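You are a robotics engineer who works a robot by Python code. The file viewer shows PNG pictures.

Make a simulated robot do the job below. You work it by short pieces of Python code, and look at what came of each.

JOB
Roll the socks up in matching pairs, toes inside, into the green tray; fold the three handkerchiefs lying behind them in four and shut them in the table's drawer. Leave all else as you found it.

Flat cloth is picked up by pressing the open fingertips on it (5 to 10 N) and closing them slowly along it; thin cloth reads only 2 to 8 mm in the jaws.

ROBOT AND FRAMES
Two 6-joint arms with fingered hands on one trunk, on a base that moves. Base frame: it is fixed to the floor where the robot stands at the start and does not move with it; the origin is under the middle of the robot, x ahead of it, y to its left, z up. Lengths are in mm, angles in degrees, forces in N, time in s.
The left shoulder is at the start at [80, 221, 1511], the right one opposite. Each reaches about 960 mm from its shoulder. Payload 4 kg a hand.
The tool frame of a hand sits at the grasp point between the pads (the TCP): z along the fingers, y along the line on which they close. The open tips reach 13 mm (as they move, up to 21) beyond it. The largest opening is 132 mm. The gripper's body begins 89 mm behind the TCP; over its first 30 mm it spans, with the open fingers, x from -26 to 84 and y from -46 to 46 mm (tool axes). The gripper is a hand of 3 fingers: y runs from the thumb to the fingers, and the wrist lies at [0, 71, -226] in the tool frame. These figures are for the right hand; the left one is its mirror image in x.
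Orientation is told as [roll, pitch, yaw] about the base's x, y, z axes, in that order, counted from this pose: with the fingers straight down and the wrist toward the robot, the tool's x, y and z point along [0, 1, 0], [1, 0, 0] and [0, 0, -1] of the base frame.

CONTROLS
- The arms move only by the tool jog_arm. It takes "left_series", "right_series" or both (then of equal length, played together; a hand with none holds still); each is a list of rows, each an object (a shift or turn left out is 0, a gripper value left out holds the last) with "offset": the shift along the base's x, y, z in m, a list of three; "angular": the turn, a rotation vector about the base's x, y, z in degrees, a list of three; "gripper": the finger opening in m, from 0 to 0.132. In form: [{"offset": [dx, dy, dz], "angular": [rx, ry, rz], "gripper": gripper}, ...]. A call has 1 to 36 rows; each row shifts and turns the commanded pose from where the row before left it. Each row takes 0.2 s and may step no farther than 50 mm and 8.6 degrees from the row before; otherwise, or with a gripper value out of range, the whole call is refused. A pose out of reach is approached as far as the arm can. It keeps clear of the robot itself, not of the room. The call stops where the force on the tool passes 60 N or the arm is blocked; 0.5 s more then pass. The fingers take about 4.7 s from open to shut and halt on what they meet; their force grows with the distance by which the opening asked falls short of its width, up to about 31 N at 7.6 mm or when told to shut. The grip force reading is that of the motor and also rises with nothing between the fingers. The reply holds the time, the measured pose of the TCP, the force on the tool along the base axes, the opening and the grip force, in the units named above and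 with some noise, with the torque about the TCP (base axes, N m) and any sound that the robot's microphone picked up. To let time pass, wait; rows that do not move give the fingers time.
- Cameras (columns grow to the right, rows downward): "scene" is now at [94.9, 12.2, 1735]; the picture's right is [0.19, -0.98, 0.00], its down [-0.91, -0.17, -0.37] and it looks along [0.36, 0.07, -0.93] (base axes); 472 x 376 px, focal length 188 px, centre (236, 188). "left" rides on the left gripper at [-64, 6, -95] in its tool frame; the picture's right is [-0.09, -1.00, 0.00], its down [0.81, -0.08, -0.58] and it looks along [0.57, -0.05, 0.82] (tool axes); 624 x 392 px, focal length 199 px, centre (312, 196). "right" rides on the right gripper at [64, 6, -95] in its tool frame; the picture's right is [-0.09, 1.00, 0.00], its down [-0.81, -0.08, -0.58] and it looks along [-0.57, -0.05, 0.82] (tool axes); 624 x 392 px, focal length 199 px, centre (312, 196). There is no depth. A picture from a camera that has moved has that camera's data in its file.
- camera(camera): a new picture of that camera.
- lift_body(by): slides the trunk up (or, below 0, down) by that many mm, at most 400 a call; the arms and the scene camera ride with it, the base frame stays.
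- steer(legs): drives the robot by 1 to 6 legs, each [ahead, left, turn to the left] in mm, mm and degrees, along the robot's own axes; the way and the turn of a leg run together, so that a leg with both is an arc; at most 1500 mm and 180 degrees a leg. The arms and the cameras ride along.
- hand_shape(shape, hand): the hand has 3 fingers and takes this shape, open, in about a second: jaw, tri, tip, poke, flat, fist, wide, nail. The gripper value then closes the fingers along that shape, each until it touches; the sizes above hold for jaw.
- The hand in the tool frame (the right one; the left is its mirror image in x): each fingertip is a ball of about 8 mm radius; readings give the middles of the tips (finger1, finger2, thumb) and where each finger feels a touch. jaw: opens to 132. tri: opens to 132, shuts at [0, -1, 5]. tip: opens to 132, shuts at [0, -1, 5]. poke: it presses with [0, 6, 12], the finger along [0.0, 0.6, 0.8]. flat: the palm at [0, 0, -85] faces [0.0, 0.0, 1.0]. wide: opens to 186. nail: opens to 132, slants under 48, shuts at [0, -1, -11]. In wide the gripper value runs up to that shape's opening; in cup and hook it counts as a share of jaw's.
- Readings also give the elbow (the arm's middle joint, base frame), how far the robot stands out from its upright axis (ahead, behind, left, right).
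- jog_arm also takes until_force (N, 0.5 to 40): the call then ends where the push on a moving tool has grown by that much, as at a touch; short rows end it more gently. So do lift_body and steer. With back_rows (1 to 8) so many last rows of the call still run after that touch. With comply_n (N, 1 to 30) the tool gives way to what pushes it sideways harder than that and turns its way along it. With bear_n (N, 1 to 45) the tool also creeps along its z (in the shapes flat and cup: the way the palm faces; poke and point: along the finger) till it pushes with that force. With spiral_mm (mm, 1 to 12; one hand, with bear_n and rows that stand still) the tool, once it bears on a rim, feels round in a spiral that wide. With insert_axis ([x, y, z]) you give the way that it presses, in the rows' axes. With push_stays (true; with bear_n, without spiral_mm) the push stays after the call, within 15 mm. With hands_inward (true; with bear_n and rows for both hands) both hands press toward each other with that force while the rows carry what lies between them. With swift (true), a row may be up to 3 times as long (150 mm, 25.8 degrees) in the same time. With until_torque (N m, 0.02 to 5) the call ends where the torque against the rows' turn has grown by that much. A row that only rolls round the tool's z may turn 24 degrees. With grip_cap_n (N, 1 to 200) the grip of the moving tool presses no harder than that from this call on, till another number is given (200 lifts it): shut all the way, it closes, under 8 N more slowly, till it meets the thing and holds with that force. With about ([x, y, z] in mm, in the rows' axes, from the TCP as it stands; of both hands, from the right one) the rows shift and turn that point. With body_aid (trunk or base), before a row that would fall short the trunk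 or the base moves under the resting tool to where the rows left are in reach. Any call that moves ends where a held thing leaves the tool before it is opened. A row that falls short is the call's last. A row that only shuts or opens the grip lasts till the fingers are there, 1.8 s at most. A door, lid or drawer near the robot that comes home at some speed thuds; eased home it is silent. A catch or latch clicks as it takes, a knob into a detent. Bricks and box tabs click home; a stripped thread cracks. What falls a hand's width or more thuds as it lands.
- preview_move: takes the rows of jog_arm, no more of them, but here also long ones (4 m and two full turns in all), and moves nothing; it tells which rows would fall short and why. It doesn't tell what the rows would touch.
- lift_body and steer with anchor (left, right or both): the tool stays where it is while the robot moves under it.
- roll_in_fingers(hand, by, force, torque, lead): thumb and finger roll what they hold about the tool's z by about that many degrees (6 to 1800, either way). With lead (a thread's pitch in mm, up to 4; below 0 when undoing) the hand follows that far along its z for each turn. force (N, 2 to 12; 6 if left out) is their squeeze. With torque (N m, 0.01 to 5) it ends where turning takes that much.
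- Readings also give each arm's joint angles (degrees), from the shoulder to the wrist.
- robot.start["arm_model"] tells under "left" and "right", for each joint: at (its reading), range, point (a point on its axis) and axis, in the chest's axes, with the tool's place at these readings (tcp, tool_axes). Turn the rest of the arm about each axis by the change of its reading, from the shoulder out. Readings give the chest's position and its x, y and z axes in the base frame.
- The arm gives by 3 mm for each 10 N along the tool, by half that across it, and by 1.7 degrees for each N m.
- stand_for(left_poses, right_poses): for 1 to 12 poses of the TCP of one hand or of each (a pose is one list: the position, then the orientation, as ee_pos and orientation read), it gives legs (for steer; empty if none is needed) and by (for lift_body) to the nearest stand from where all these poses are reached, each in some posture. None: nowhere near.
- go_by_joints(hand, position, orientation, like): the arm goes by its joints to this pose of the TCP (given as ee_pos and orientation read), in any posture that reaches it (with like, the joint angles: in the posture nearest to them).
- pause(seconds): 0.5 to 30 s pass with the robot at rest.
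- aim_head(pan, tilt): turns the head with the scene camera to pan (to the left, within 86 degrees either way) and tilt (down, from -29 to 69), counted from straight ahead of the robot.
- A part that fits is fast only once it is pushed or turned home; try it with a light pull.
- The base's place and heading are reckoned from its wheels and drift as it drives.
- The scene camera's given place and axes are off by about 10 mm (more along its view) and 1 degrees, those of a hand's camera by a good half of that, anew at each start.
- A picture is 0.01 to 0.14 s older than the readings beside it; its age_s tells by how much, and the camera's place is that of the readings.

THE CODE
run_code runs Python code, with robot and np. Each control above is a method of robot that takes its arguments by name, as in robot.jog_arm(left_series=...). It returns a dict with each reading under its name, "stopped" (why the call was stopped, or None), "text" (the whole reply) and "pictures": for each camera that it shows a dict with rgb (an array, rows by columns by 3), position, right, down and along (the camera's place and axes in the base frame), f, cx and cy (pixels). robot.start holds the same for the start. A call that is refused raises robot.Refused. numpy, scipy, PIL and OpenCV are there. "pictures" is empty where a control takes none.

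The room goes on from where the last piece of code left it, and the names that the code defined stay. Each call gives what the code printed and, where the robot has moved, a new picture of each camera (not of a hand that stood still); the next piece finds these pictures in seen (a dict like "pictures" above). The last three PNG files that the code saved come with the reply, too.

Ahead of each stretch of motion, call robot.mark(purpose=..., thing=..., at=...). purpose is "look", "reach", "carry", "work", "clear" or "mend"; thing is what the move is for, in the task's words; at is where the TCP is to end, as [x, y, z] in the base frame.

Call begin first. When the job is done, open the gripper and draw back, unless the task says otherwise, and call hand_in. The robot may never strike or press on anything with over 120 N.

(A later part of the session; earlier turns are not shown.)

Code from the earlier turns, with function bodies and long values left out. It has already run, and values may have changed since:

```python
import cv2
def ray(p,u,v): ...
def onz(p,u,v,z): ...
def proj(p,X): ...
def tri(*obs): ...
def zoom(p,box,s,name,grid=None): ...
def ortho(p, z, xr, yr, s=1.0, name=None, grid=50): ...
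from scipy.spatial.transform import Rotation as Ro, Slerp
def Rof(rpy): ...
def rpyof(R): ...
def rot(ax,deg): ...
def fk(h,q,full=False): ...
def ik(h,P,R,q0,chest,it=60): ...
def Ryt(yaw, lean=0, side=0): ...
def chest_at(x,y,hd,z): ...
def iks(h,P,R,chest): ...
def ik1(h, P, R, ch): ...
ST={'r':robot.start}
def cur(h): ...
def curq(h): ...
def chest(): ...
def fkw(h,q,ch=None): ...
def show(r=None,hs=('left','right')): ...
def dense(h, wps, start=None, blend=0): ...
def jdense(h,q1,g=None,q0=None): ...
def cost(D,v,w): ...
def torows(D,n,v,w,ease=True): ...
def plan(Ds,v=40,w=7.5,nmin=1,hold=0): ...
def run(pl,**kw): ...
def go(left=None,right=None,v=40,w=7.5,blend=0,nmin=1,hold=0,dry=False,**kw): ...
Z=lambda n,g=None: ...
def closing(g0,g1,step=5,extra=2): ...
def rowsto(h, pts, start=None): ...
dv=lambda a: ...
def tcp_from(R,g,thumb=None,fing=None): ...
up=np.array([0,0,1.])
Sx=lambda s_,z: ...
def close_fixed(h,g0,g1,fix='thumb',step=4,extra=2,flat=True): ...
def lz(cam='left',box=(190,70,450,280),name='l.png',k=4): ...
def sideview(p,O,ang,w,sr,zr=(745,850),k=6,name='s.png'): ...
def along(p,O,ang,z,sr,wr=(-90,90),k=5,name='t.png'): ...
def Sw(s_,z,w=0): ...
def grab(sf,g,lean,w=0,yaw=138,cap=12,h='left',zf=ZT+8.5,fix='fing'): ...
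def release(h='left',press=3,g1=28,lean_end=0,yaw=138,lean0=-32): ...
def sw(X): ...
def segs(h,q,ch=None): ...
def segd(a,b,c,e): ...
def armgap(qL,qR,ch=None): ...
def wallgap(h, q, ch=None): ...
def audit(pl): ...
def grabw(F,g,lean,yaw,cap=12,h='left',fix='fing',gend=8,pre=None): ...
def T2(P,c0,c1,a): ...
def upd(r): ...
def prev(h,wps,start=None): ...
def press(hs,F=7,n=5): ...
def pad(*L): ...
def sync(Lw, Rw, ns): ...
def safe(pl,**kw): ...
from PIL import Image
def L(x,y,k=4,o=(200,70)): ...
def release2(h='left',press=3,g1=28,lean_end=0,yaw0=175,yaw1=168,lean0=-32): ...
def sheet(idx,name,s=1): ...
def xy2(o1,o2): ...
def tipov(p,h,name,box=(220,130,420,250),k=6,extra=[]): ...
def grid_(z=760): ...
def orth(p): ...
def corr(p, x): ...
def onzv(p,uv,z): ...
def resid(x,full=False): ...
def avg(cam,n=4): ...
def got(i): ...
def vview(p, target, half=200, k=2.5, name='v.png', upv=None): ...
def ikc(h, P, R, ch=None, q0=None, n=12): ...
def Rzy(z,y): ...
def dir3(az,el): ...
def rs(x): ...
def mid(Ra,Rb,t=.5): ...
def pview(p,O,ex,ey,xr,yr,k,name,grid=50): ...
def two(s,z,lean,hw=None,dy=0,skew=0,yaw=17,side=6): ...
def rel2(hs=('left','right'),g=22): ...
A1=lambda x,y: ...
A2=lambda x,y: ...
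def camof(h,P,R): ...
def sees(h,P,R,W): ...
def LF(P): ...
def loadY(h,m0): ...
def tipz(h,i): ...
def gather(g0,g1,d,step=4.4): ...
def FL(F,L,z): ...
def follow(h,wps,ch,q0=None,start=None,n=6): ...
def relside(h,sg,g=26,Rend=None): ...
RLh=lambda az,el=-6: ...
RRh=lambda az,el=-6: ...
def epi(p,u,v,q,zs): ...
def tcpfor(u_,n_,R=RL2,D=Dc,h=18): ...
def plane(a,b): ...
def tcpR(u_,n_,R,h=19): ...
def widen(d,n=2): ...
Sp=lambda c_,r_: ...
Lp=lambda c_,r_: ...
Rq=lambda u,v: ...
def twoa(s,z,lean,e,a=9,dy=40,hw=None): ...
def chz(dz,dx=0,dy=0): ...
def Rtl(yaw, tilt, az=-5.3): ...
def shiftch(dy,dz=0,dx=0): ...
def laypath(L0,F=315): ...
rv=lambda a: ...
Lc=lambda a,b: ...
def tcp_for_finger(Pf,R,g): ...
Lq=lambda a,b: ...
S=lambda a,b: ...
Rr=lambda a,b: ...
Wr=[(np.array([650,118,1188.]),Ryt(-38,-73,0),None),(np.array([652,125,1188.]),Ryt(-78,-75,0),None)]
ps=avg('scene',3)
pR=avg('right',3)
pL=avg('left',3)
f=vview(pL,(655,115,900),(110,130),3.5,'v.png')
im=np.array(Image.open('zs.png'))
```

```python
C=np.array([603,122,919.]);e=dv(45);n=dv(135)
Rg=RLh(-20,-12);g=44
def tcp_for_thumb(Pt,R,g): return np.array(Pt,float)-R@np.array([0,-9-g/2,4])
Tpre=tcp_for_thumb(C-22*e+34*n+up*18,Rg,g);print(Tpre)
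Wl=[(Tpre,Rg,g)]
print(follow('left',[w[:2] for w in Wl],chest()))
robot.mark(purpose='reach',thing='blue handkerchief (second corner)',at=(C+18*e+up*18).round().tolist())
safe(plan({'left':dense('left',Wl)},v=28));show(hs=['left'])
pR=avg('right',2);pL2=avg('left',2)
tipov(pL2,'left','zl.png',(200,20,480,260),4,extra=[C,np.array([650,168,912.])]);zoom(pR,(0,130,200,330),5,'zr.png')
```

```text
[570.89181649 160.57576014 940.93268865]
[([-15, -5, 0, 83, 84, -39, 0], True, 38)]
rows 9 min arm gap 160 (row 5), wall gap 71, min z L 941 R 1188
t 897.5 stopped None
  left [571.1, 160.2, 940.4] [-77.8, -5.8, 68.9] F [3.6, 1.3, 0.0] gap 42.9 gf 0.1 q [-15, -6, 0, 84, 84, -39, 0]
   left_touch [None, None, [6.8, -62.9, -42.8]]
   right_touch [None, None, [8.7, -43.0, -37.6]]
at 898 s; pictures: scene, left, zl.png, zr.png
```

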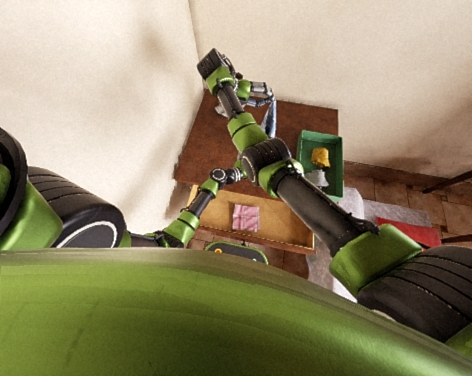

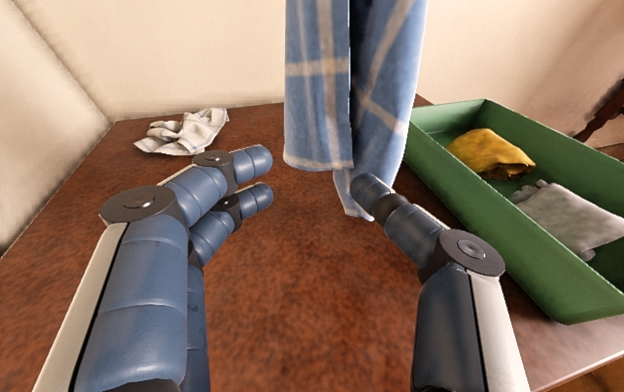

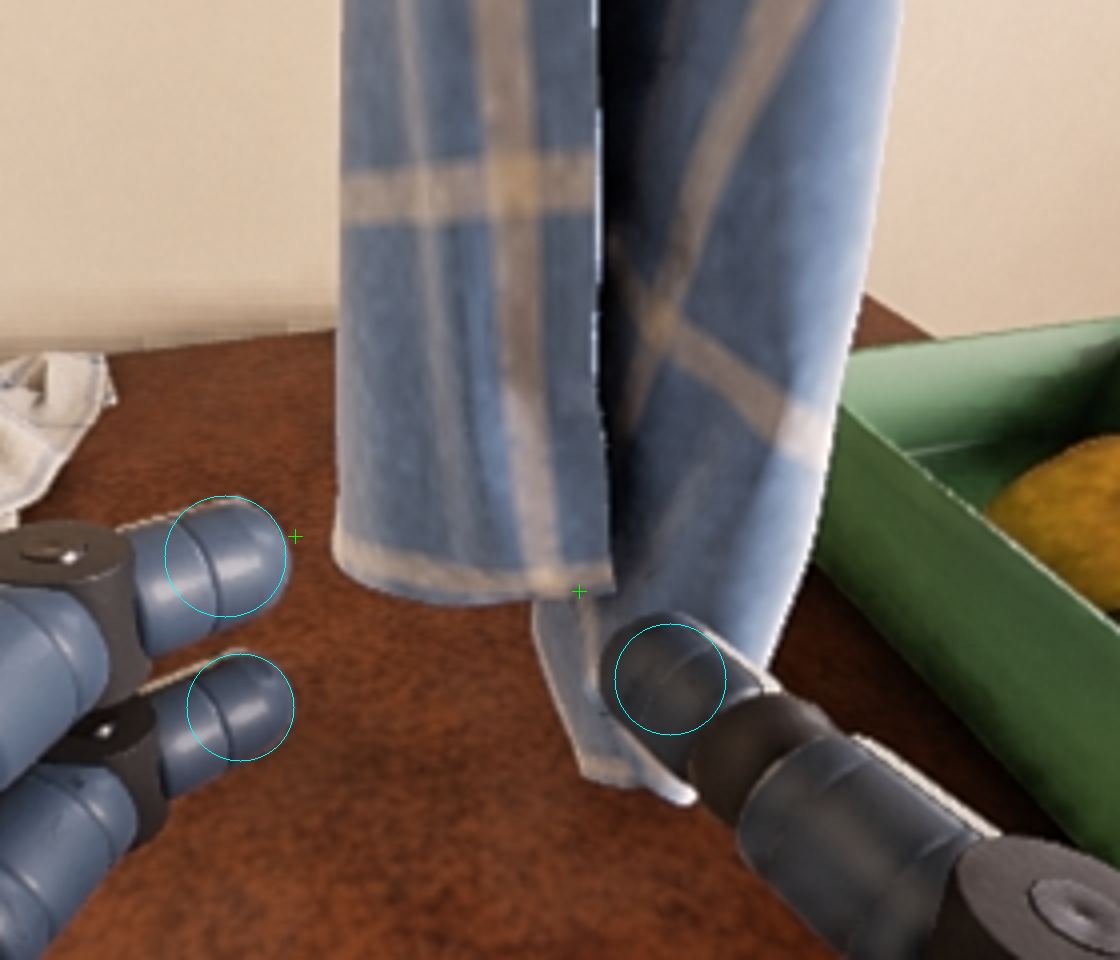

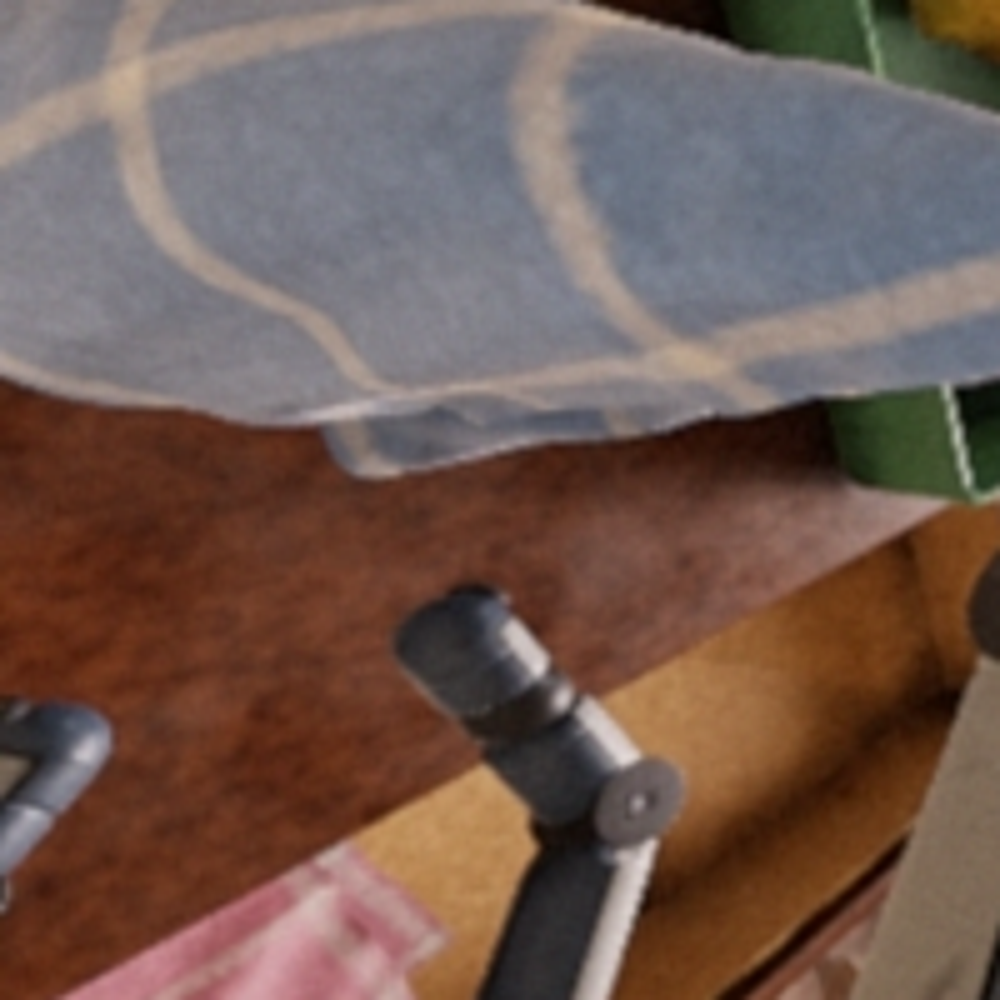

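```python
L2=lambda a,b:(pL2,200+a/4,20+b/4)
pts={}
for nme,a,b in [('corner',f(530,455),L2(614,592)),('cross',f(490,460),L2(545,580)),('cross34',f(432,205),L2(515,185)),('inner x',f(510,262),L2(660,320)),('inner bot',f(672,650),L2(770,665))]:
    X,er=tri(a,b);pts[nme]=X;print(nme,X.round(1),np.round(er,1))
print(tipz('left',2),tipz('left',0),tipz('left',1))
# where the thumb appears in the right picture (checks the cameras against each other)
print(proj(pR,tipz('left',2))*5-[0,650])
```

```text
corner [609.7 109.9 911.2] [0.8 0.8]
cross [613.5 124.1 914.9] [0.3 0.3]
cross34 [629.4 127.9 979.8] [1. 1.]
inner x [621.1 102.6 959.5] [0.6 0.6]
inner bot [606.6  50.6 847.8] [16.5 16.5]
[563.  129.7 936.1] [588.3 184.8 954.4] [584.3 188.3 930.8]
[462.57808074 638.48074701]
at 898 s; pictures: none, as the robot has not moved
```

```python
def topsil(z,sils,name,ctr,half=70,k=6,pts=()):
    im=np.full((2*half*k,2*half*k,3),255,np.uint8)
    tp=lambda X:(int((ctr[1]+half-X[1])*k),int((ctr[0]+half-X[0])*k))
    for v in range(-200,1200,10):
        cv2.line(im,tp((v,-500)),tp((v,900)),(225,225,225),1);cv2.line(im,tp((0,v)),tp((1500,v)),(225,225,225),1)
        if v%20==0:
            cv2.putText(im,str(v),(2,tp((v,0))[1]),0,.4,(0,0,0),1);cv2.putText(im,str(v),(tp((0,v))[0],12),0,.4,(0,0,0),1)
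    for obs,col in sils:
        q=[]
        for a,b in zip(obs[:-1],obs[1:]):
            for t in np.linspace(0,1,12):
                X=onz(a[0],a[1]+(b[1]-a[1])*t,a[2]+(b[2]-a[2])*t,z);q.append(tp(X))
        cv2.polylines(im,[np.clip(np.array(q),-5000,5000).astype(np.int32)],False,col,2)
    for X in pts: cv2.circle(im,tp(X),5,(0,0,0),-1)
    Image.fromarray(im).save(name)
R5=lambda a,b:(pR,a/5,130+b/5)
sils=[([f(600,170),f(625,290),f(645,400),f(655,520),f(672,650)],(255,0,0)),([f(485,190),f(500,300),f(515,380),f(530,455)],(255,150,150)),([f(245,215),f(232,330),f(225,460),f(210,515)],(255,100,0)),
      ([L2(900,20),L2(860,310),L2(830,470),L2(800,580),L2(770,665)],(0,0,255)),([L2(598,20),L2(598,380),L2(614,592)],(120,160,255)),([L2(342,20),L2(336,470),L2(332,550)],(0,200,255)),
      ([R5(325,425),R5(370,478),R5(520,450),R5(640,435),R5(800,400)],(0,160,0)),([R5(0,375),R5(120,405),R5(270,428),R5(440,402)],(120,220,120))]
topsil(930,sils,'t.png',(625,110),pts=[pts['corner'],pts['cross'],pts['inner x']])
```

```text
at 898 s; pictures: t.png
```

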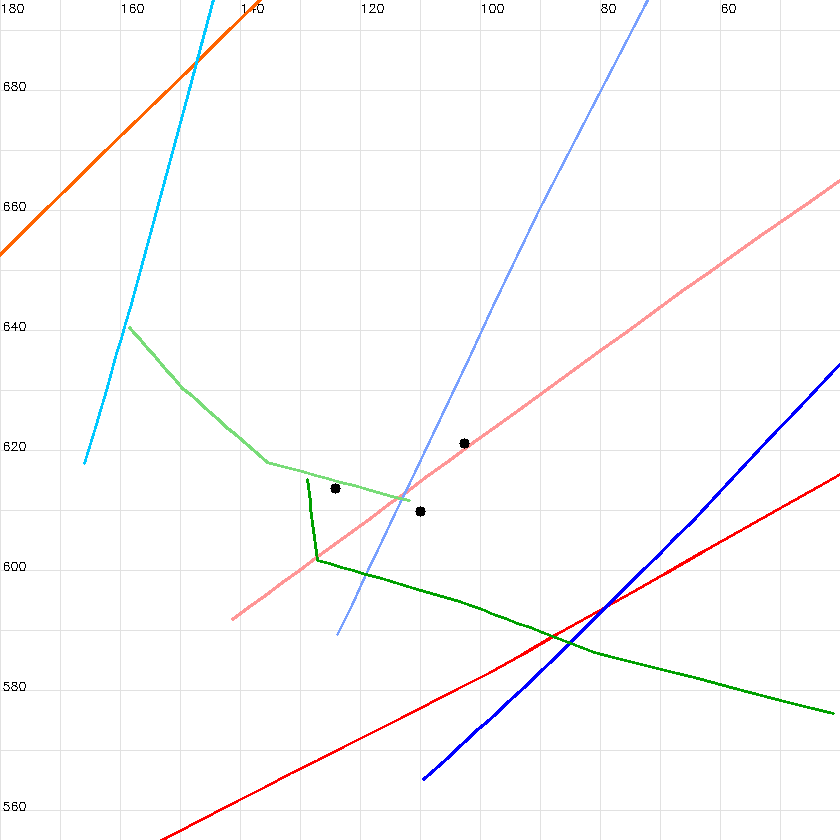

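```python
g=66;z=930
path=[(578,116,933),(596,102,z),(612,97,z),(625,102,z),(630,114,z),(630,126,z)]
gs=[52,62,66,66,66,66]
Wl=[(tcp_for_thumb(p,Rg,gg),Rg,gg) for p,gg in zip(path,gs)]
safe(sync(Wl,None,[2,2,2,2,2,2]));show(hs=['left']);print(tipz('left',2))
pR=avg('right',2);pL3=avg('left',2)
tipov(pL3,'left','zl.png',(180,20,480,260),3.8);zoom(pR,(0,100,200,300),5,'zr.png')
```

```text
rows 14 min arm gap 133 (row 9), wall gap 156, min z L 935 R 1188
t 900.7 stopped None
  left [641.3, 165.6, 935.7] [-77.8, -5.8, 68.9] F [3.8, 0.8, -0.3] gap 65.1 gf 0.1 q [-10, 5, 0, 71, 86, -43, -3]
   left_touch [None, None, [6.8, -62.9, -42.8]]
   right_touch [None, None, [8.7, -43.0, -37.6]]
[629.3 125.6 930.7]
at 901 s; pictures: scene, left, zl.png, zr.png
```

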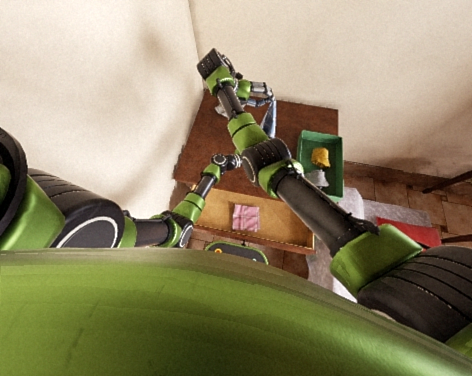

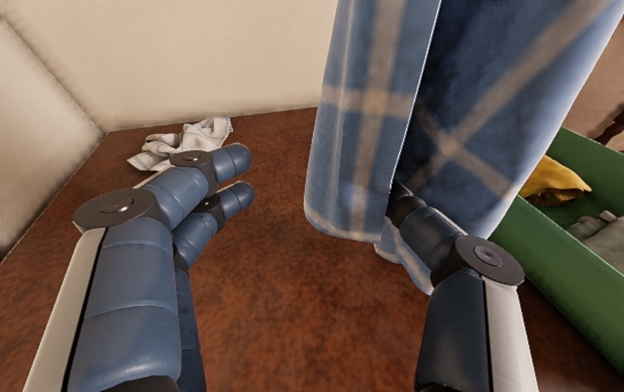

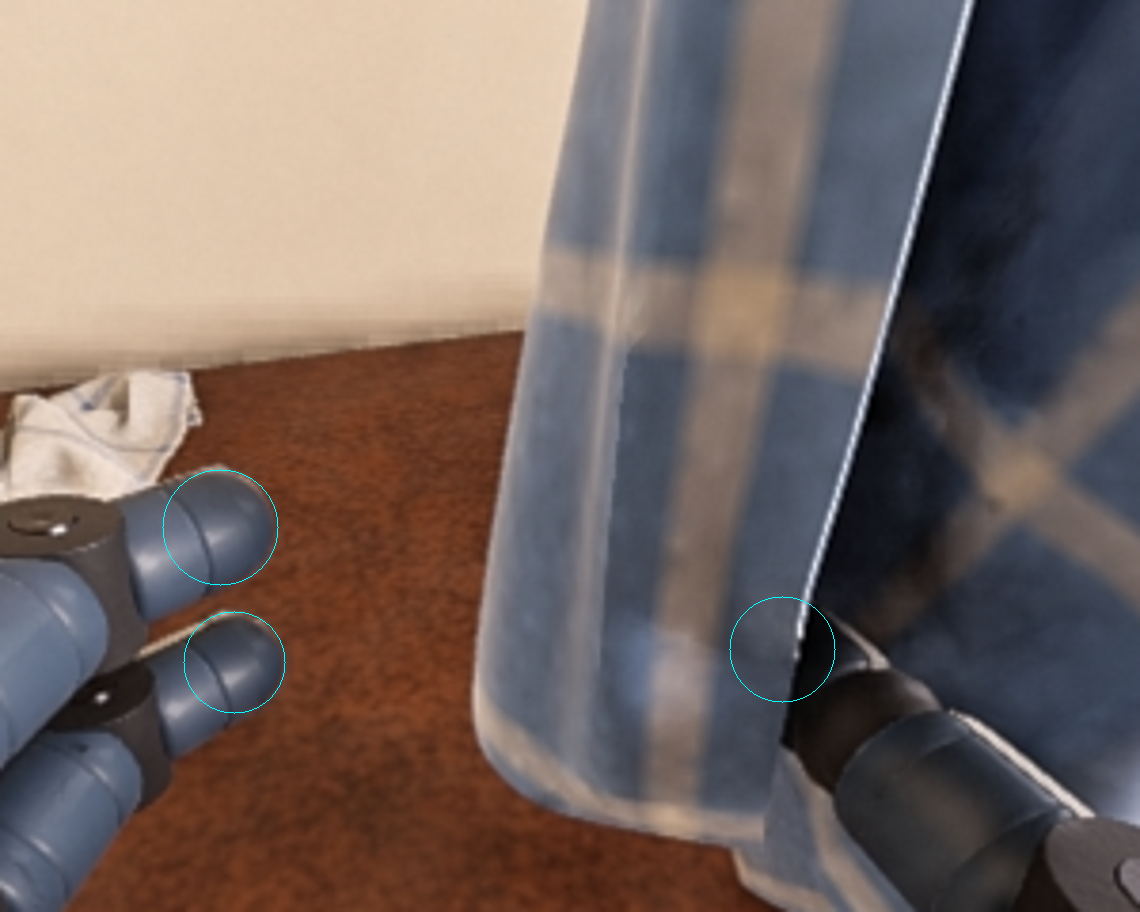

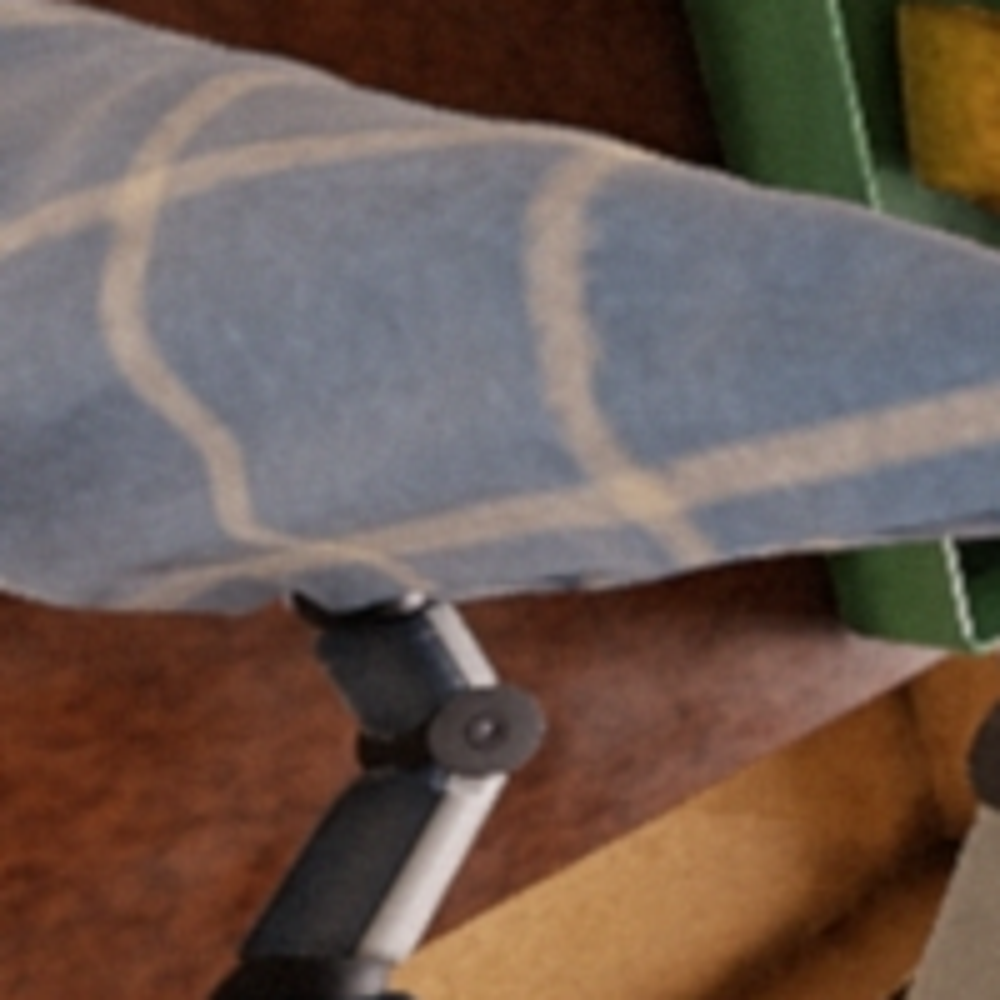

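```python
L3=lambda a,b:(pL3,180+a/3.8,20+b/3.8)
P,R=cur('left')
for a,b,z in [(765,845,911),(675,818,915),(560,792,912),(485,735,908),(735,315,980),(890,330,977)]:
    X=onz(*L3(a,b),z);print((a,b),X.round(),(R.T@(X-P)).round())
print(ST['r']['left_fingertips'])
```

```text
(765, 845) [610. 136. 911.] [ 24. -41. -14.]
(675, 818) [617. 148. 915.] [ 21. -27. -12.]
(560, 792) [629. 161. 912.] [ 24. -11.  -5.]
(485, 735) [646. 168. 908.] [26.  1. 10.]
(735, 315) [636. 142. 980.] [-46. -19.  -7.]
(890, 330) [632. 124. 977.] [-46. -37.  -3.]
[[-11.5, 40.1, 4.7], [11.6, 41.0, 5.5], [0.1, -41.9, 3.3]]
at 901 s; pictures: none, as the robot has not moved
```

```python
Pt=tipz('left',2);zt=Rg[:,2]
pts_=[]
gs=[60,54,48,42,36,30,24,18,12,6,0,0,0]
for i,gg in enumerate(gs):
    t=min(1,max(0,(66-gg-18)/40))
    pts_.append((tcp_for_thumb(Pt-zt*5*t-up*3*min(1,i/3),Rg,gg),Rg,gg))
upd(robot.jog_arm(left_series=rowsto('left',pts_),grip_cap_n=15));show()
pR=avg('right',2);pL3=avg('left',2)
tipov(pL3,'left','zl.png',(200,60,440,280),4.5);zoom(pR,(0,100,200,300),5,'zr.png')
```

```text
t 905.3 stopped None
  left [624.3, 137.0, 930.6] [-78.2, -5.9, 68.4] F [4.2, 1.5, 0.2] gap 0.0 gf 10.3 q [-15, 4, 0, 71, 88, -39, -5]
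  right [652.2, 125.3, 1187.5] [0.1, -75.0, -78.1] F [-1.0, -0.7, -1.5] gap 0.0 gf 15.0 q [-37, 54, 0, 47, -35, -110, 99]
   left_touch [None, None, [6.8, -62.9, -42.8]]
   right_touch [None, None, [8.7, -43.0, -37.6]]
at 906 s; pictures: scene, left, zl.png, zr.png
```

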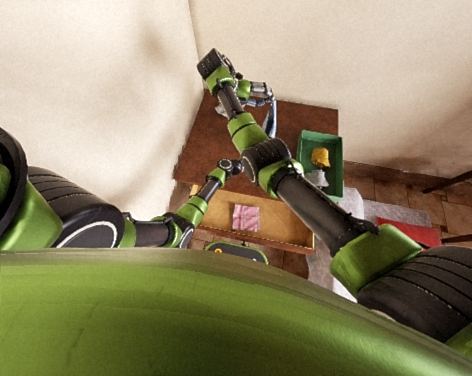

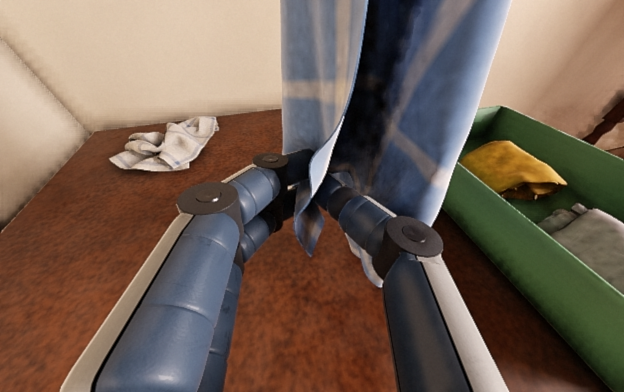

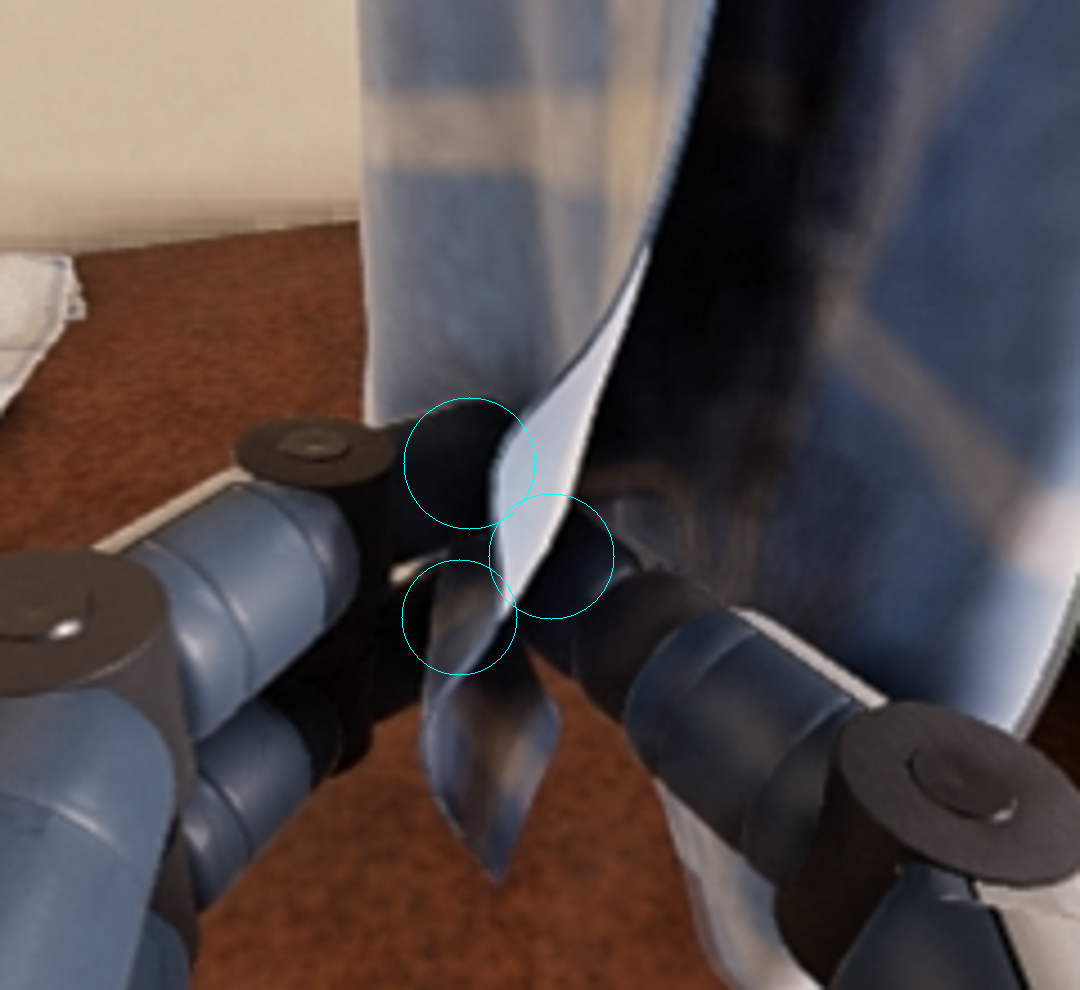

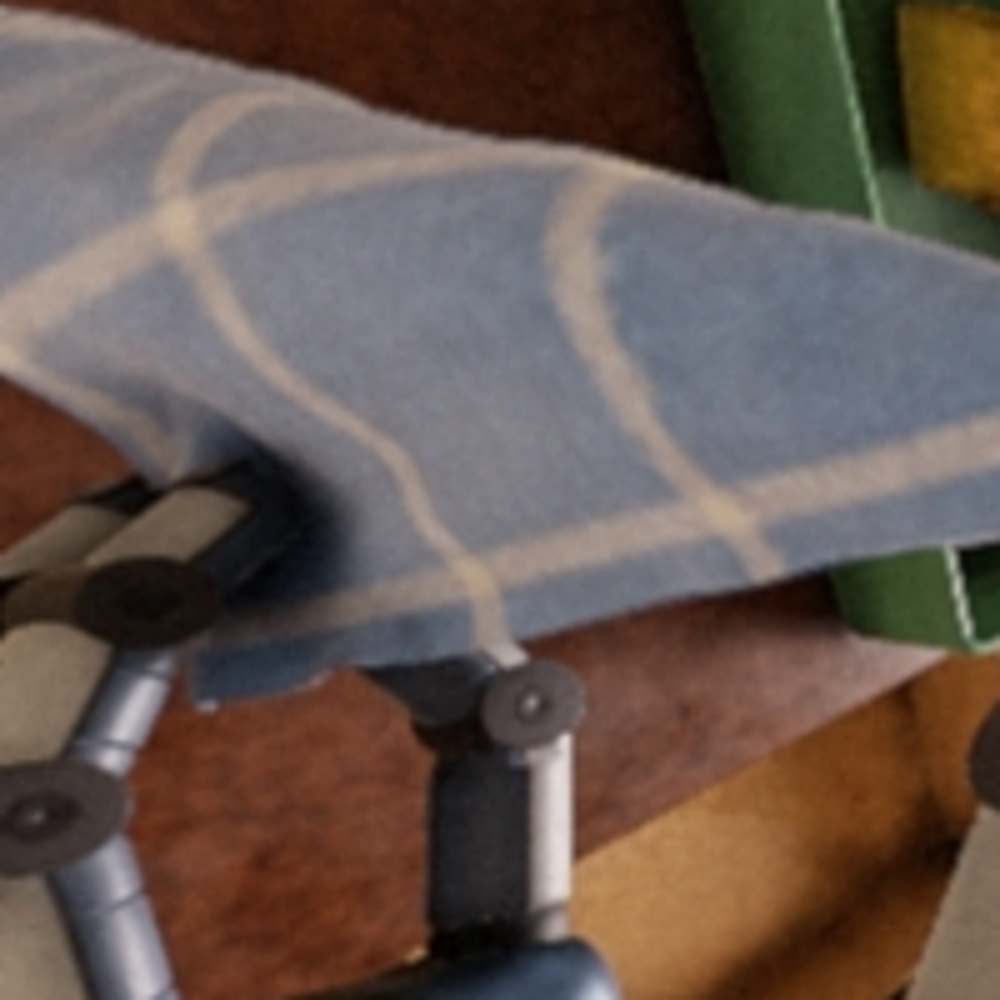

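```python
PL,RL_=cur('left');PR,RR_=cur('right')
(EL,RLe),(ER,RRe)=twoa(25,1085,-64,(0,1),a=-13,hw=125)
m0=(PL+PR)/2;m1=(EL+ER)/2;d0=(PL-PR)/np.linalg.norm(PL-PR);d1=(EL-ER)/np.linalg.norm(EL-ER)
ax=np.cross(d0,d1);ang=np.arccos(d0@d1);ax/=np.linalg.norm(ax)
Lw=[];Rw=[]
for t in (.2,.4,.6,.8,1):
    m=m0+(m1-m0)*t+up*28*np.sin(np.pi*t);d=Ro.from_rotvec(ax*ang*t).as_matrix()@d0;hw=[125,122,122,124,125.5][int(t*5)-1]
    Lw.append((m+d*hw,mid(RL_,RLe,t)));Rw.append((m-d*hw,mid(RR_,RRe,min(1,t*1.05))))
print(EL,ER);print(follow('left',Lw,chest()));print(follow('right',Rw,chest()))
pl=sync(Lw,Rw,[4,4,4,4,4]);audit(pl);print(robot.preview_move(**pl)['text'][:300])
```

```text
[ 583.63426438  308.73531051 1072.        ] [ 560.54161752   59.80413597 1098.        ]
[([-8, 0, 0, 86, 63, -52, 7], True, 61), ([-3, -2, 0, 97, 47, -66, 8], True, 49), ([1, -2, 0, 106, 35, -79, 4], True, 36), ([2, -2, 0, 113, 24, -89, -4], True, 26), ([1, -1, 0, 119, 12, -96, -13], True, 19)]
[([-36, 38, 0, 81, -35, -113, 73], True, 2), ([-33, 26, 0, 102, -29, -113, 52], True, 2), ([-27, 16, 0, 116, -17, -109, 34], True, 3), ([-18, 8, 0, 122, -3, -104, 14], True, 7), ([-11, 2, 0, 120, 8, -99, -3], True, 12)]
rows 22 min arm gap 105 (row 8), wall gap 153, min z L 933 R 1098
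every row is in reach
left fingertips at the last pose, as now bent (base frame): [[585.0, 295.0, 1074.0], [595.0, 317.0, 1073.0], [586.0, 307.0, 1066.0]]
right fingertips at the last pose, as now bent (base frame): [[563.0, 72.0, 1097.0], [569.0, 49.0, 1096.0], [562.0, 60.0, 1093.0]]
at 907 s; pictures: scene
```

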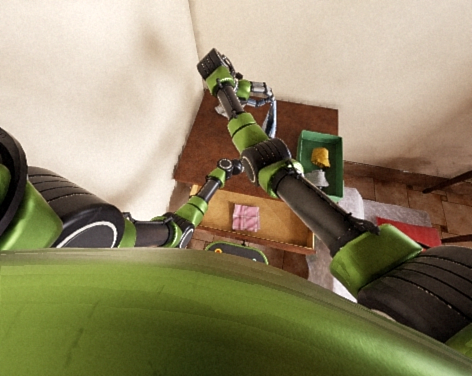

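```python
robot.mark(purpose='work',thing='blue handkerchief (spread it)',at=EL.round().tolist())
run(pl);show()
ps=avg('scene',2);pR=avg('right',2);pL=avg('left',2)
zoom(ps,(180,90,330,210),6,'zs.png')
```

```text
t 912.3 stopped None
  left [583.2, 308.3, 1072.2] [-14.1, -63.4, -9.6] F [4.0, 0.8, -0.1] gap 0.0 gf 14.5 q [2, -1, 0, 120, 13, -96, -13]
  right [560.8, 59.2, 1098.4] [13.7, -63.4, -0.5] F [-1.4, 1.4, 1.6] gap 0.0 gf 15.2 q [-11, 2, 0, 120, 9, -99, -3]
   left_touch [None, None, [6.8, -62.9, -42.8]]
   right_touch [None, None, [8.7, -43.0, -37.6]]
at 913 s; pictures: scene, right, left, zs.png
```

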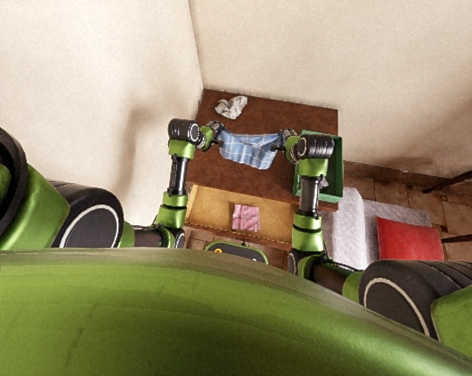

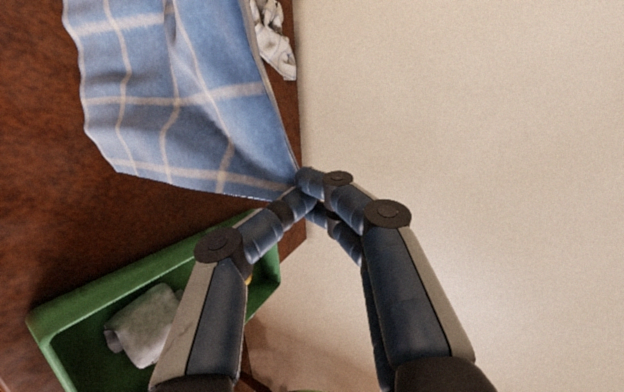

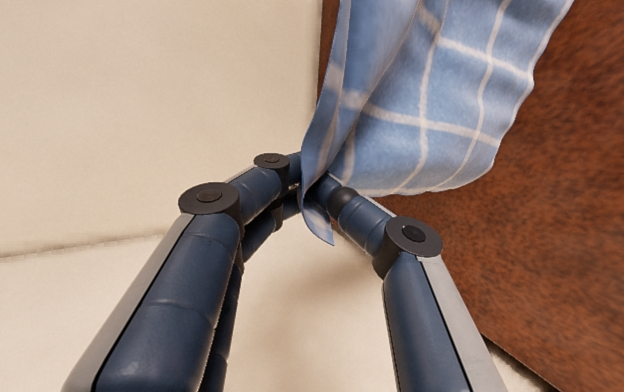

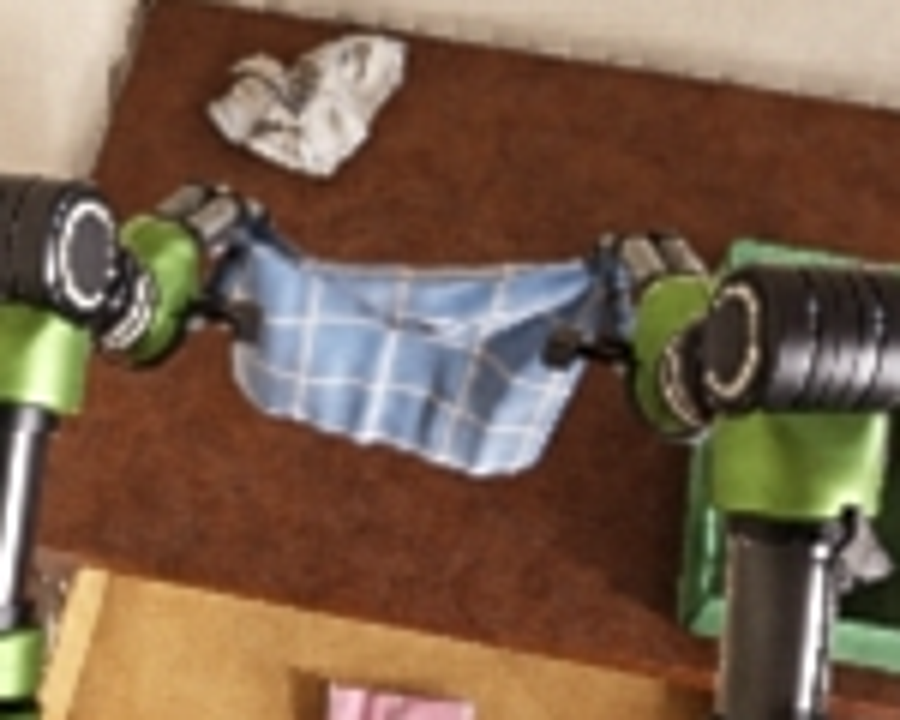

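```python
r=ST['r'];fL0=np.array(r['left_wrist_force']);fR0=np.array(r['right_wrist_force'])
T=widen(12,3)
ps=avg('scene',2);zoom(ps,(180,90,330,210),6,'zs.png')
pR=avg('right',2);pL=avg('left',2);tipov(pR,'right','zr.png',(200,90,400,250),5)
```

```text
dist 263.1 T 1.4
at 915 s; pictures: scene, right, left, zs.png, zr.png
```

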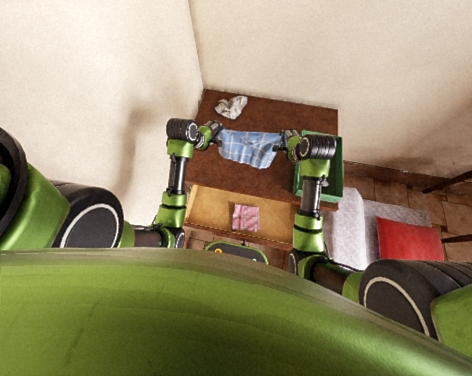

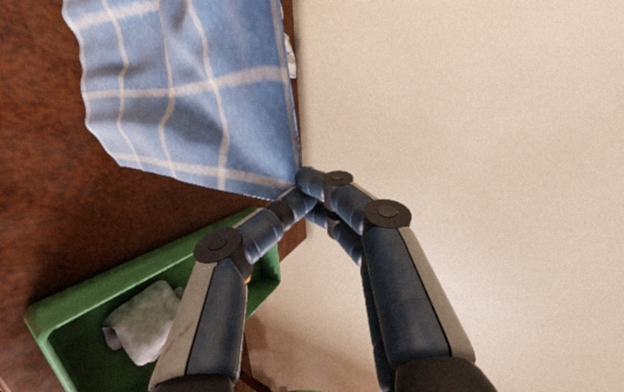

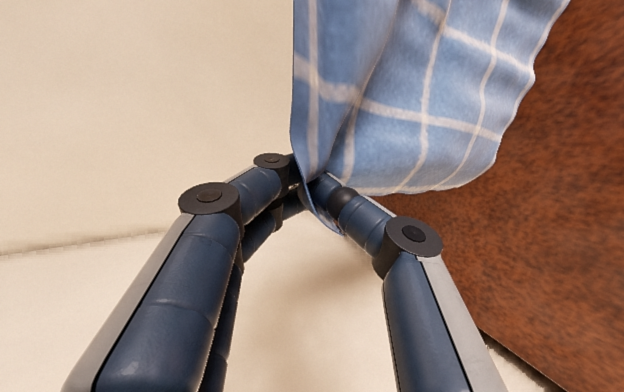

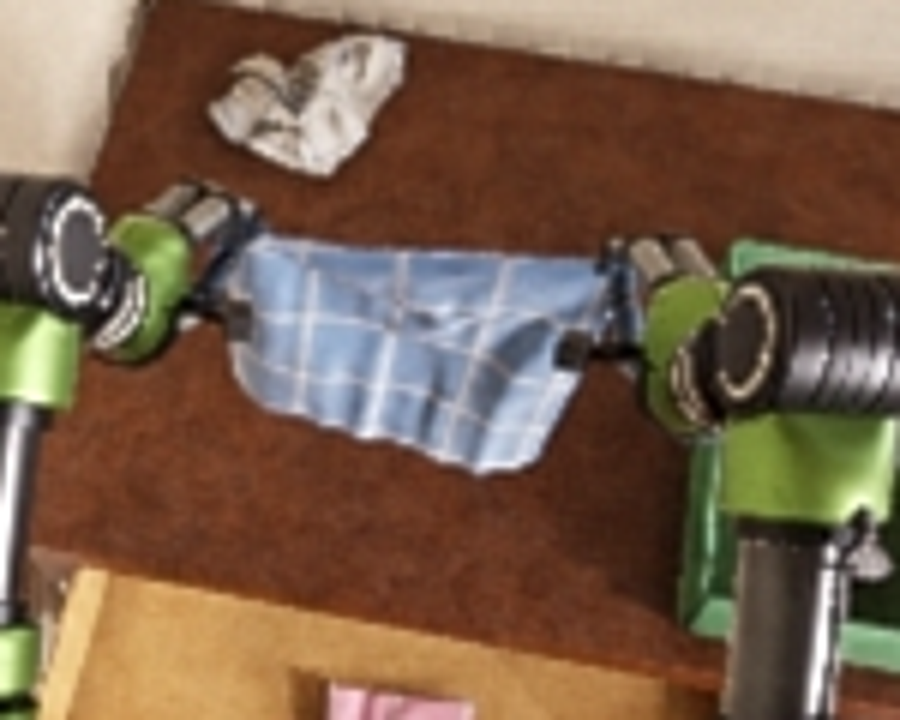

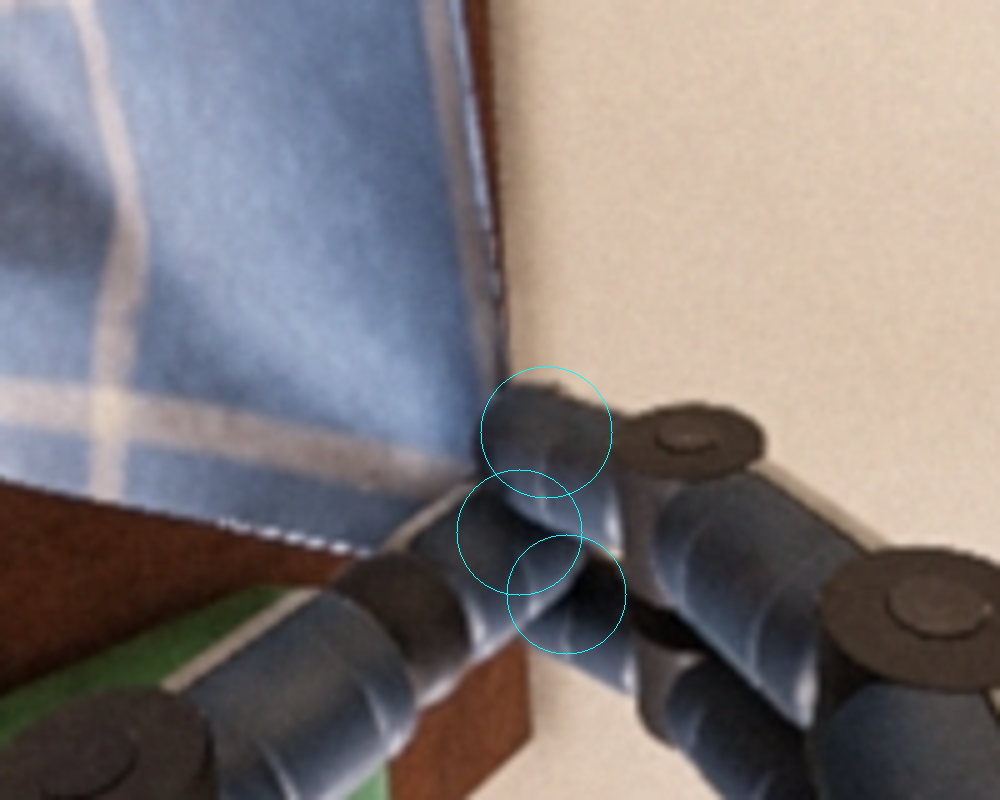

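```python
ps=avg('scene',4);pR=avg('right',3);pL=avg('left',3)
zb=812
ortho(ps,zb,(450,750),(0,400),2.2,'o.png');ortho(pL,zb,(450,750),(0,400),2.2,'ol.png');ortho(pR,zb,(450,750),(0,400),2.2,'or.png')
print(cur('left')[0],cur('right')[0])
```

```text
[ 584.2  314.  1071.8] [ 559.9   53.4 1098.3]
at 915 s; pictures: o.png, ol.png, or.png
```

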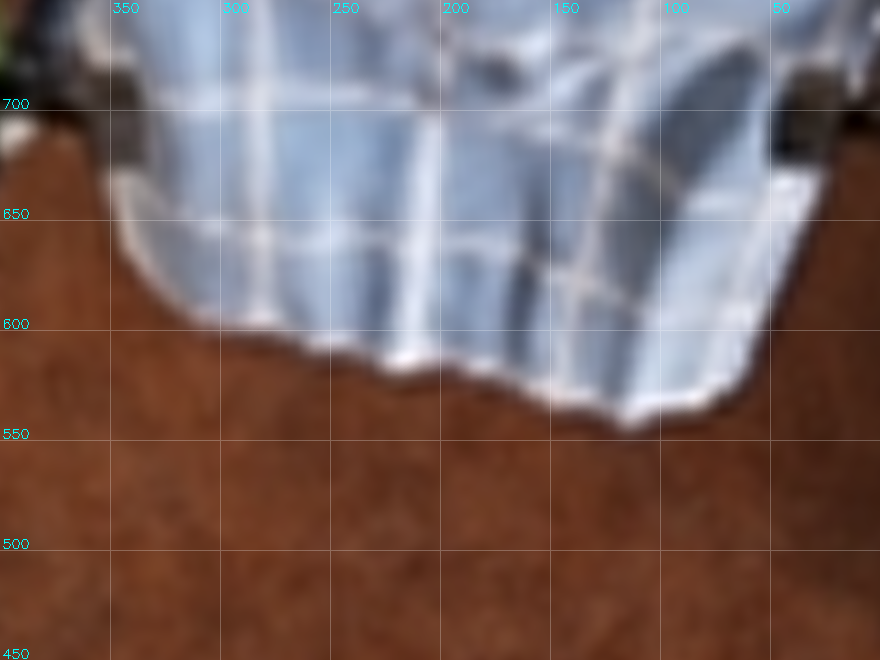

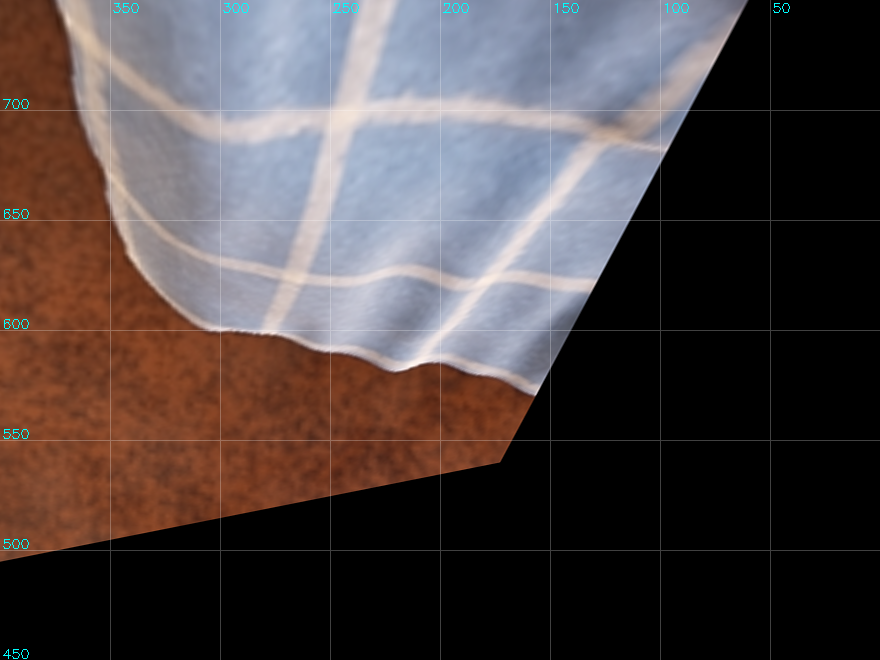

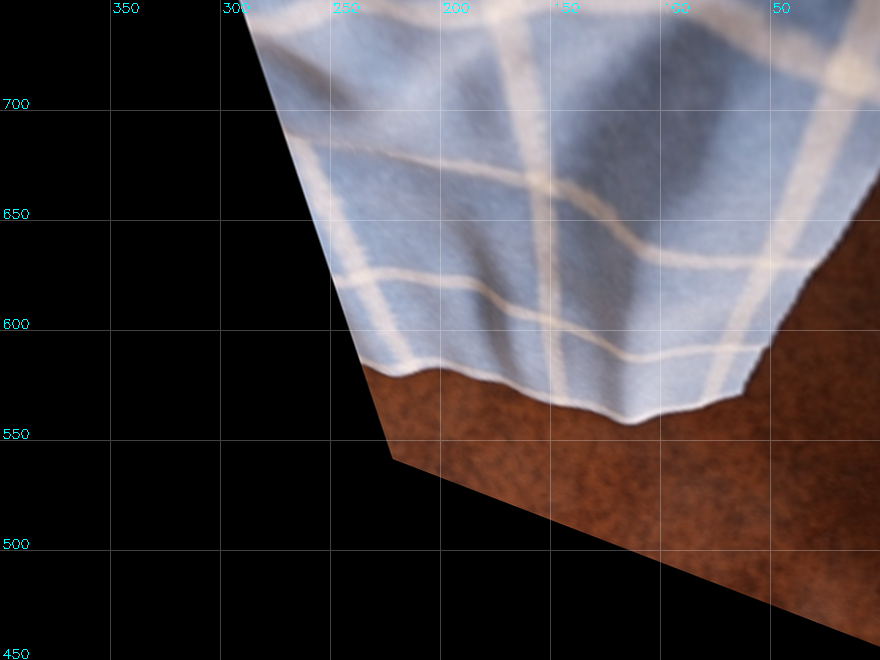

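```python
HW=130.3
W0=[twoa(-12,1092,-64,(0,1),a=-13)]
W=[twoa(-6,1015,-62,(0,1),a=-13),twoa(52,976,-60,(.2,1),a=-13),twoa(128,936,-57,(.35,1),a=-13),twoa(184,897,-54,(.35,1),a=-13),twoa(198,879,-52,(.3,1),a=-13)]
print(np.linalg.norm(W[0][0][0]-W[0][1][0]))
ch=shiftch(0,-45)
for i,h in enumerate(('left','right')):
    st=(W0[0][i][0]-up*45,W0[0][i][1]);print(follow(h,[W0[0][i]],chest()),follow(h,[w[i] for w in W],ch,start=st))
robot.mark(purpose='work',thing='blue handkerchief (lay the first half)',at=W[-1][0][0].round().tolist())
safe(sync([W0[0][0]],[W0[0][1]],[4]))
upd(robot.lift_body(by=-45))
safe(sync([w[0] for w in W],[w[1] for w in W],[3,4,5,4,2]));show()
ps=avg('scene',4);ortho(ps,762,(450,900),(-50,450),2,'o.png')
```

```text
261.8937952682346
[([3, -6, 0, 125, 13, -98, -13], True, 17)] [([2, -6, 0, 121, 12, -95, -14], True, 17), ([2, 2, 0, 106, 12, -91, -15], True, 20), ([2, 14, 0, 86, 11, -86, -16], True, 25), ([1, 26, 0, 64, 10, -78, -18], True, 30), ([1, 30, 0, 54, 10, -75, -18], True, 38)]
[([-11, -2, 0, 127, 8, -101, -2], True, 14)] [([-11, -3, 0, 122, 8, -98, -3], True, 15), ([-9, 5, 0, 107, 8, -93, -5], True, 18), ([-8, 17, 0, 86, 8, -87, -8], True, 23), ([-7, 28, 0, 63, 8, -79, -10], True, 29), ([-7, 33, 0, 54, 8, -76, -11], True, 36)]
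rows 6 min arm gap 154 (row 5), wall gap 151, min z L 1072 R 1099
rows 20 min arm gap 151 (row 18), wall gap 151, min z L 867 R 891
t 922.0 stopped None
  left [752.8, 298.6, 865.6] [-9.6, -51.5, -14.8] F [3.4, -0.2, 0.4] gap 0.0 gf 14.6 q [1, 29, 0, 56, 9, -75, -18]
  right [736.1, 38.1, 890.3] [9.1, -51.6, 4.3] F [-1.7, 2.2, 1.6] gap 0.0 gf 14.8 q [-8, 32, 0, 56, 8, -77, -10]
   left_touch [None, None, [6.8, -62.9, -42.8]]
   right_touch [None, None, [8.7, -43.0, -37.6]]
at 922 s; pictures: scene, right, left, o.png
```

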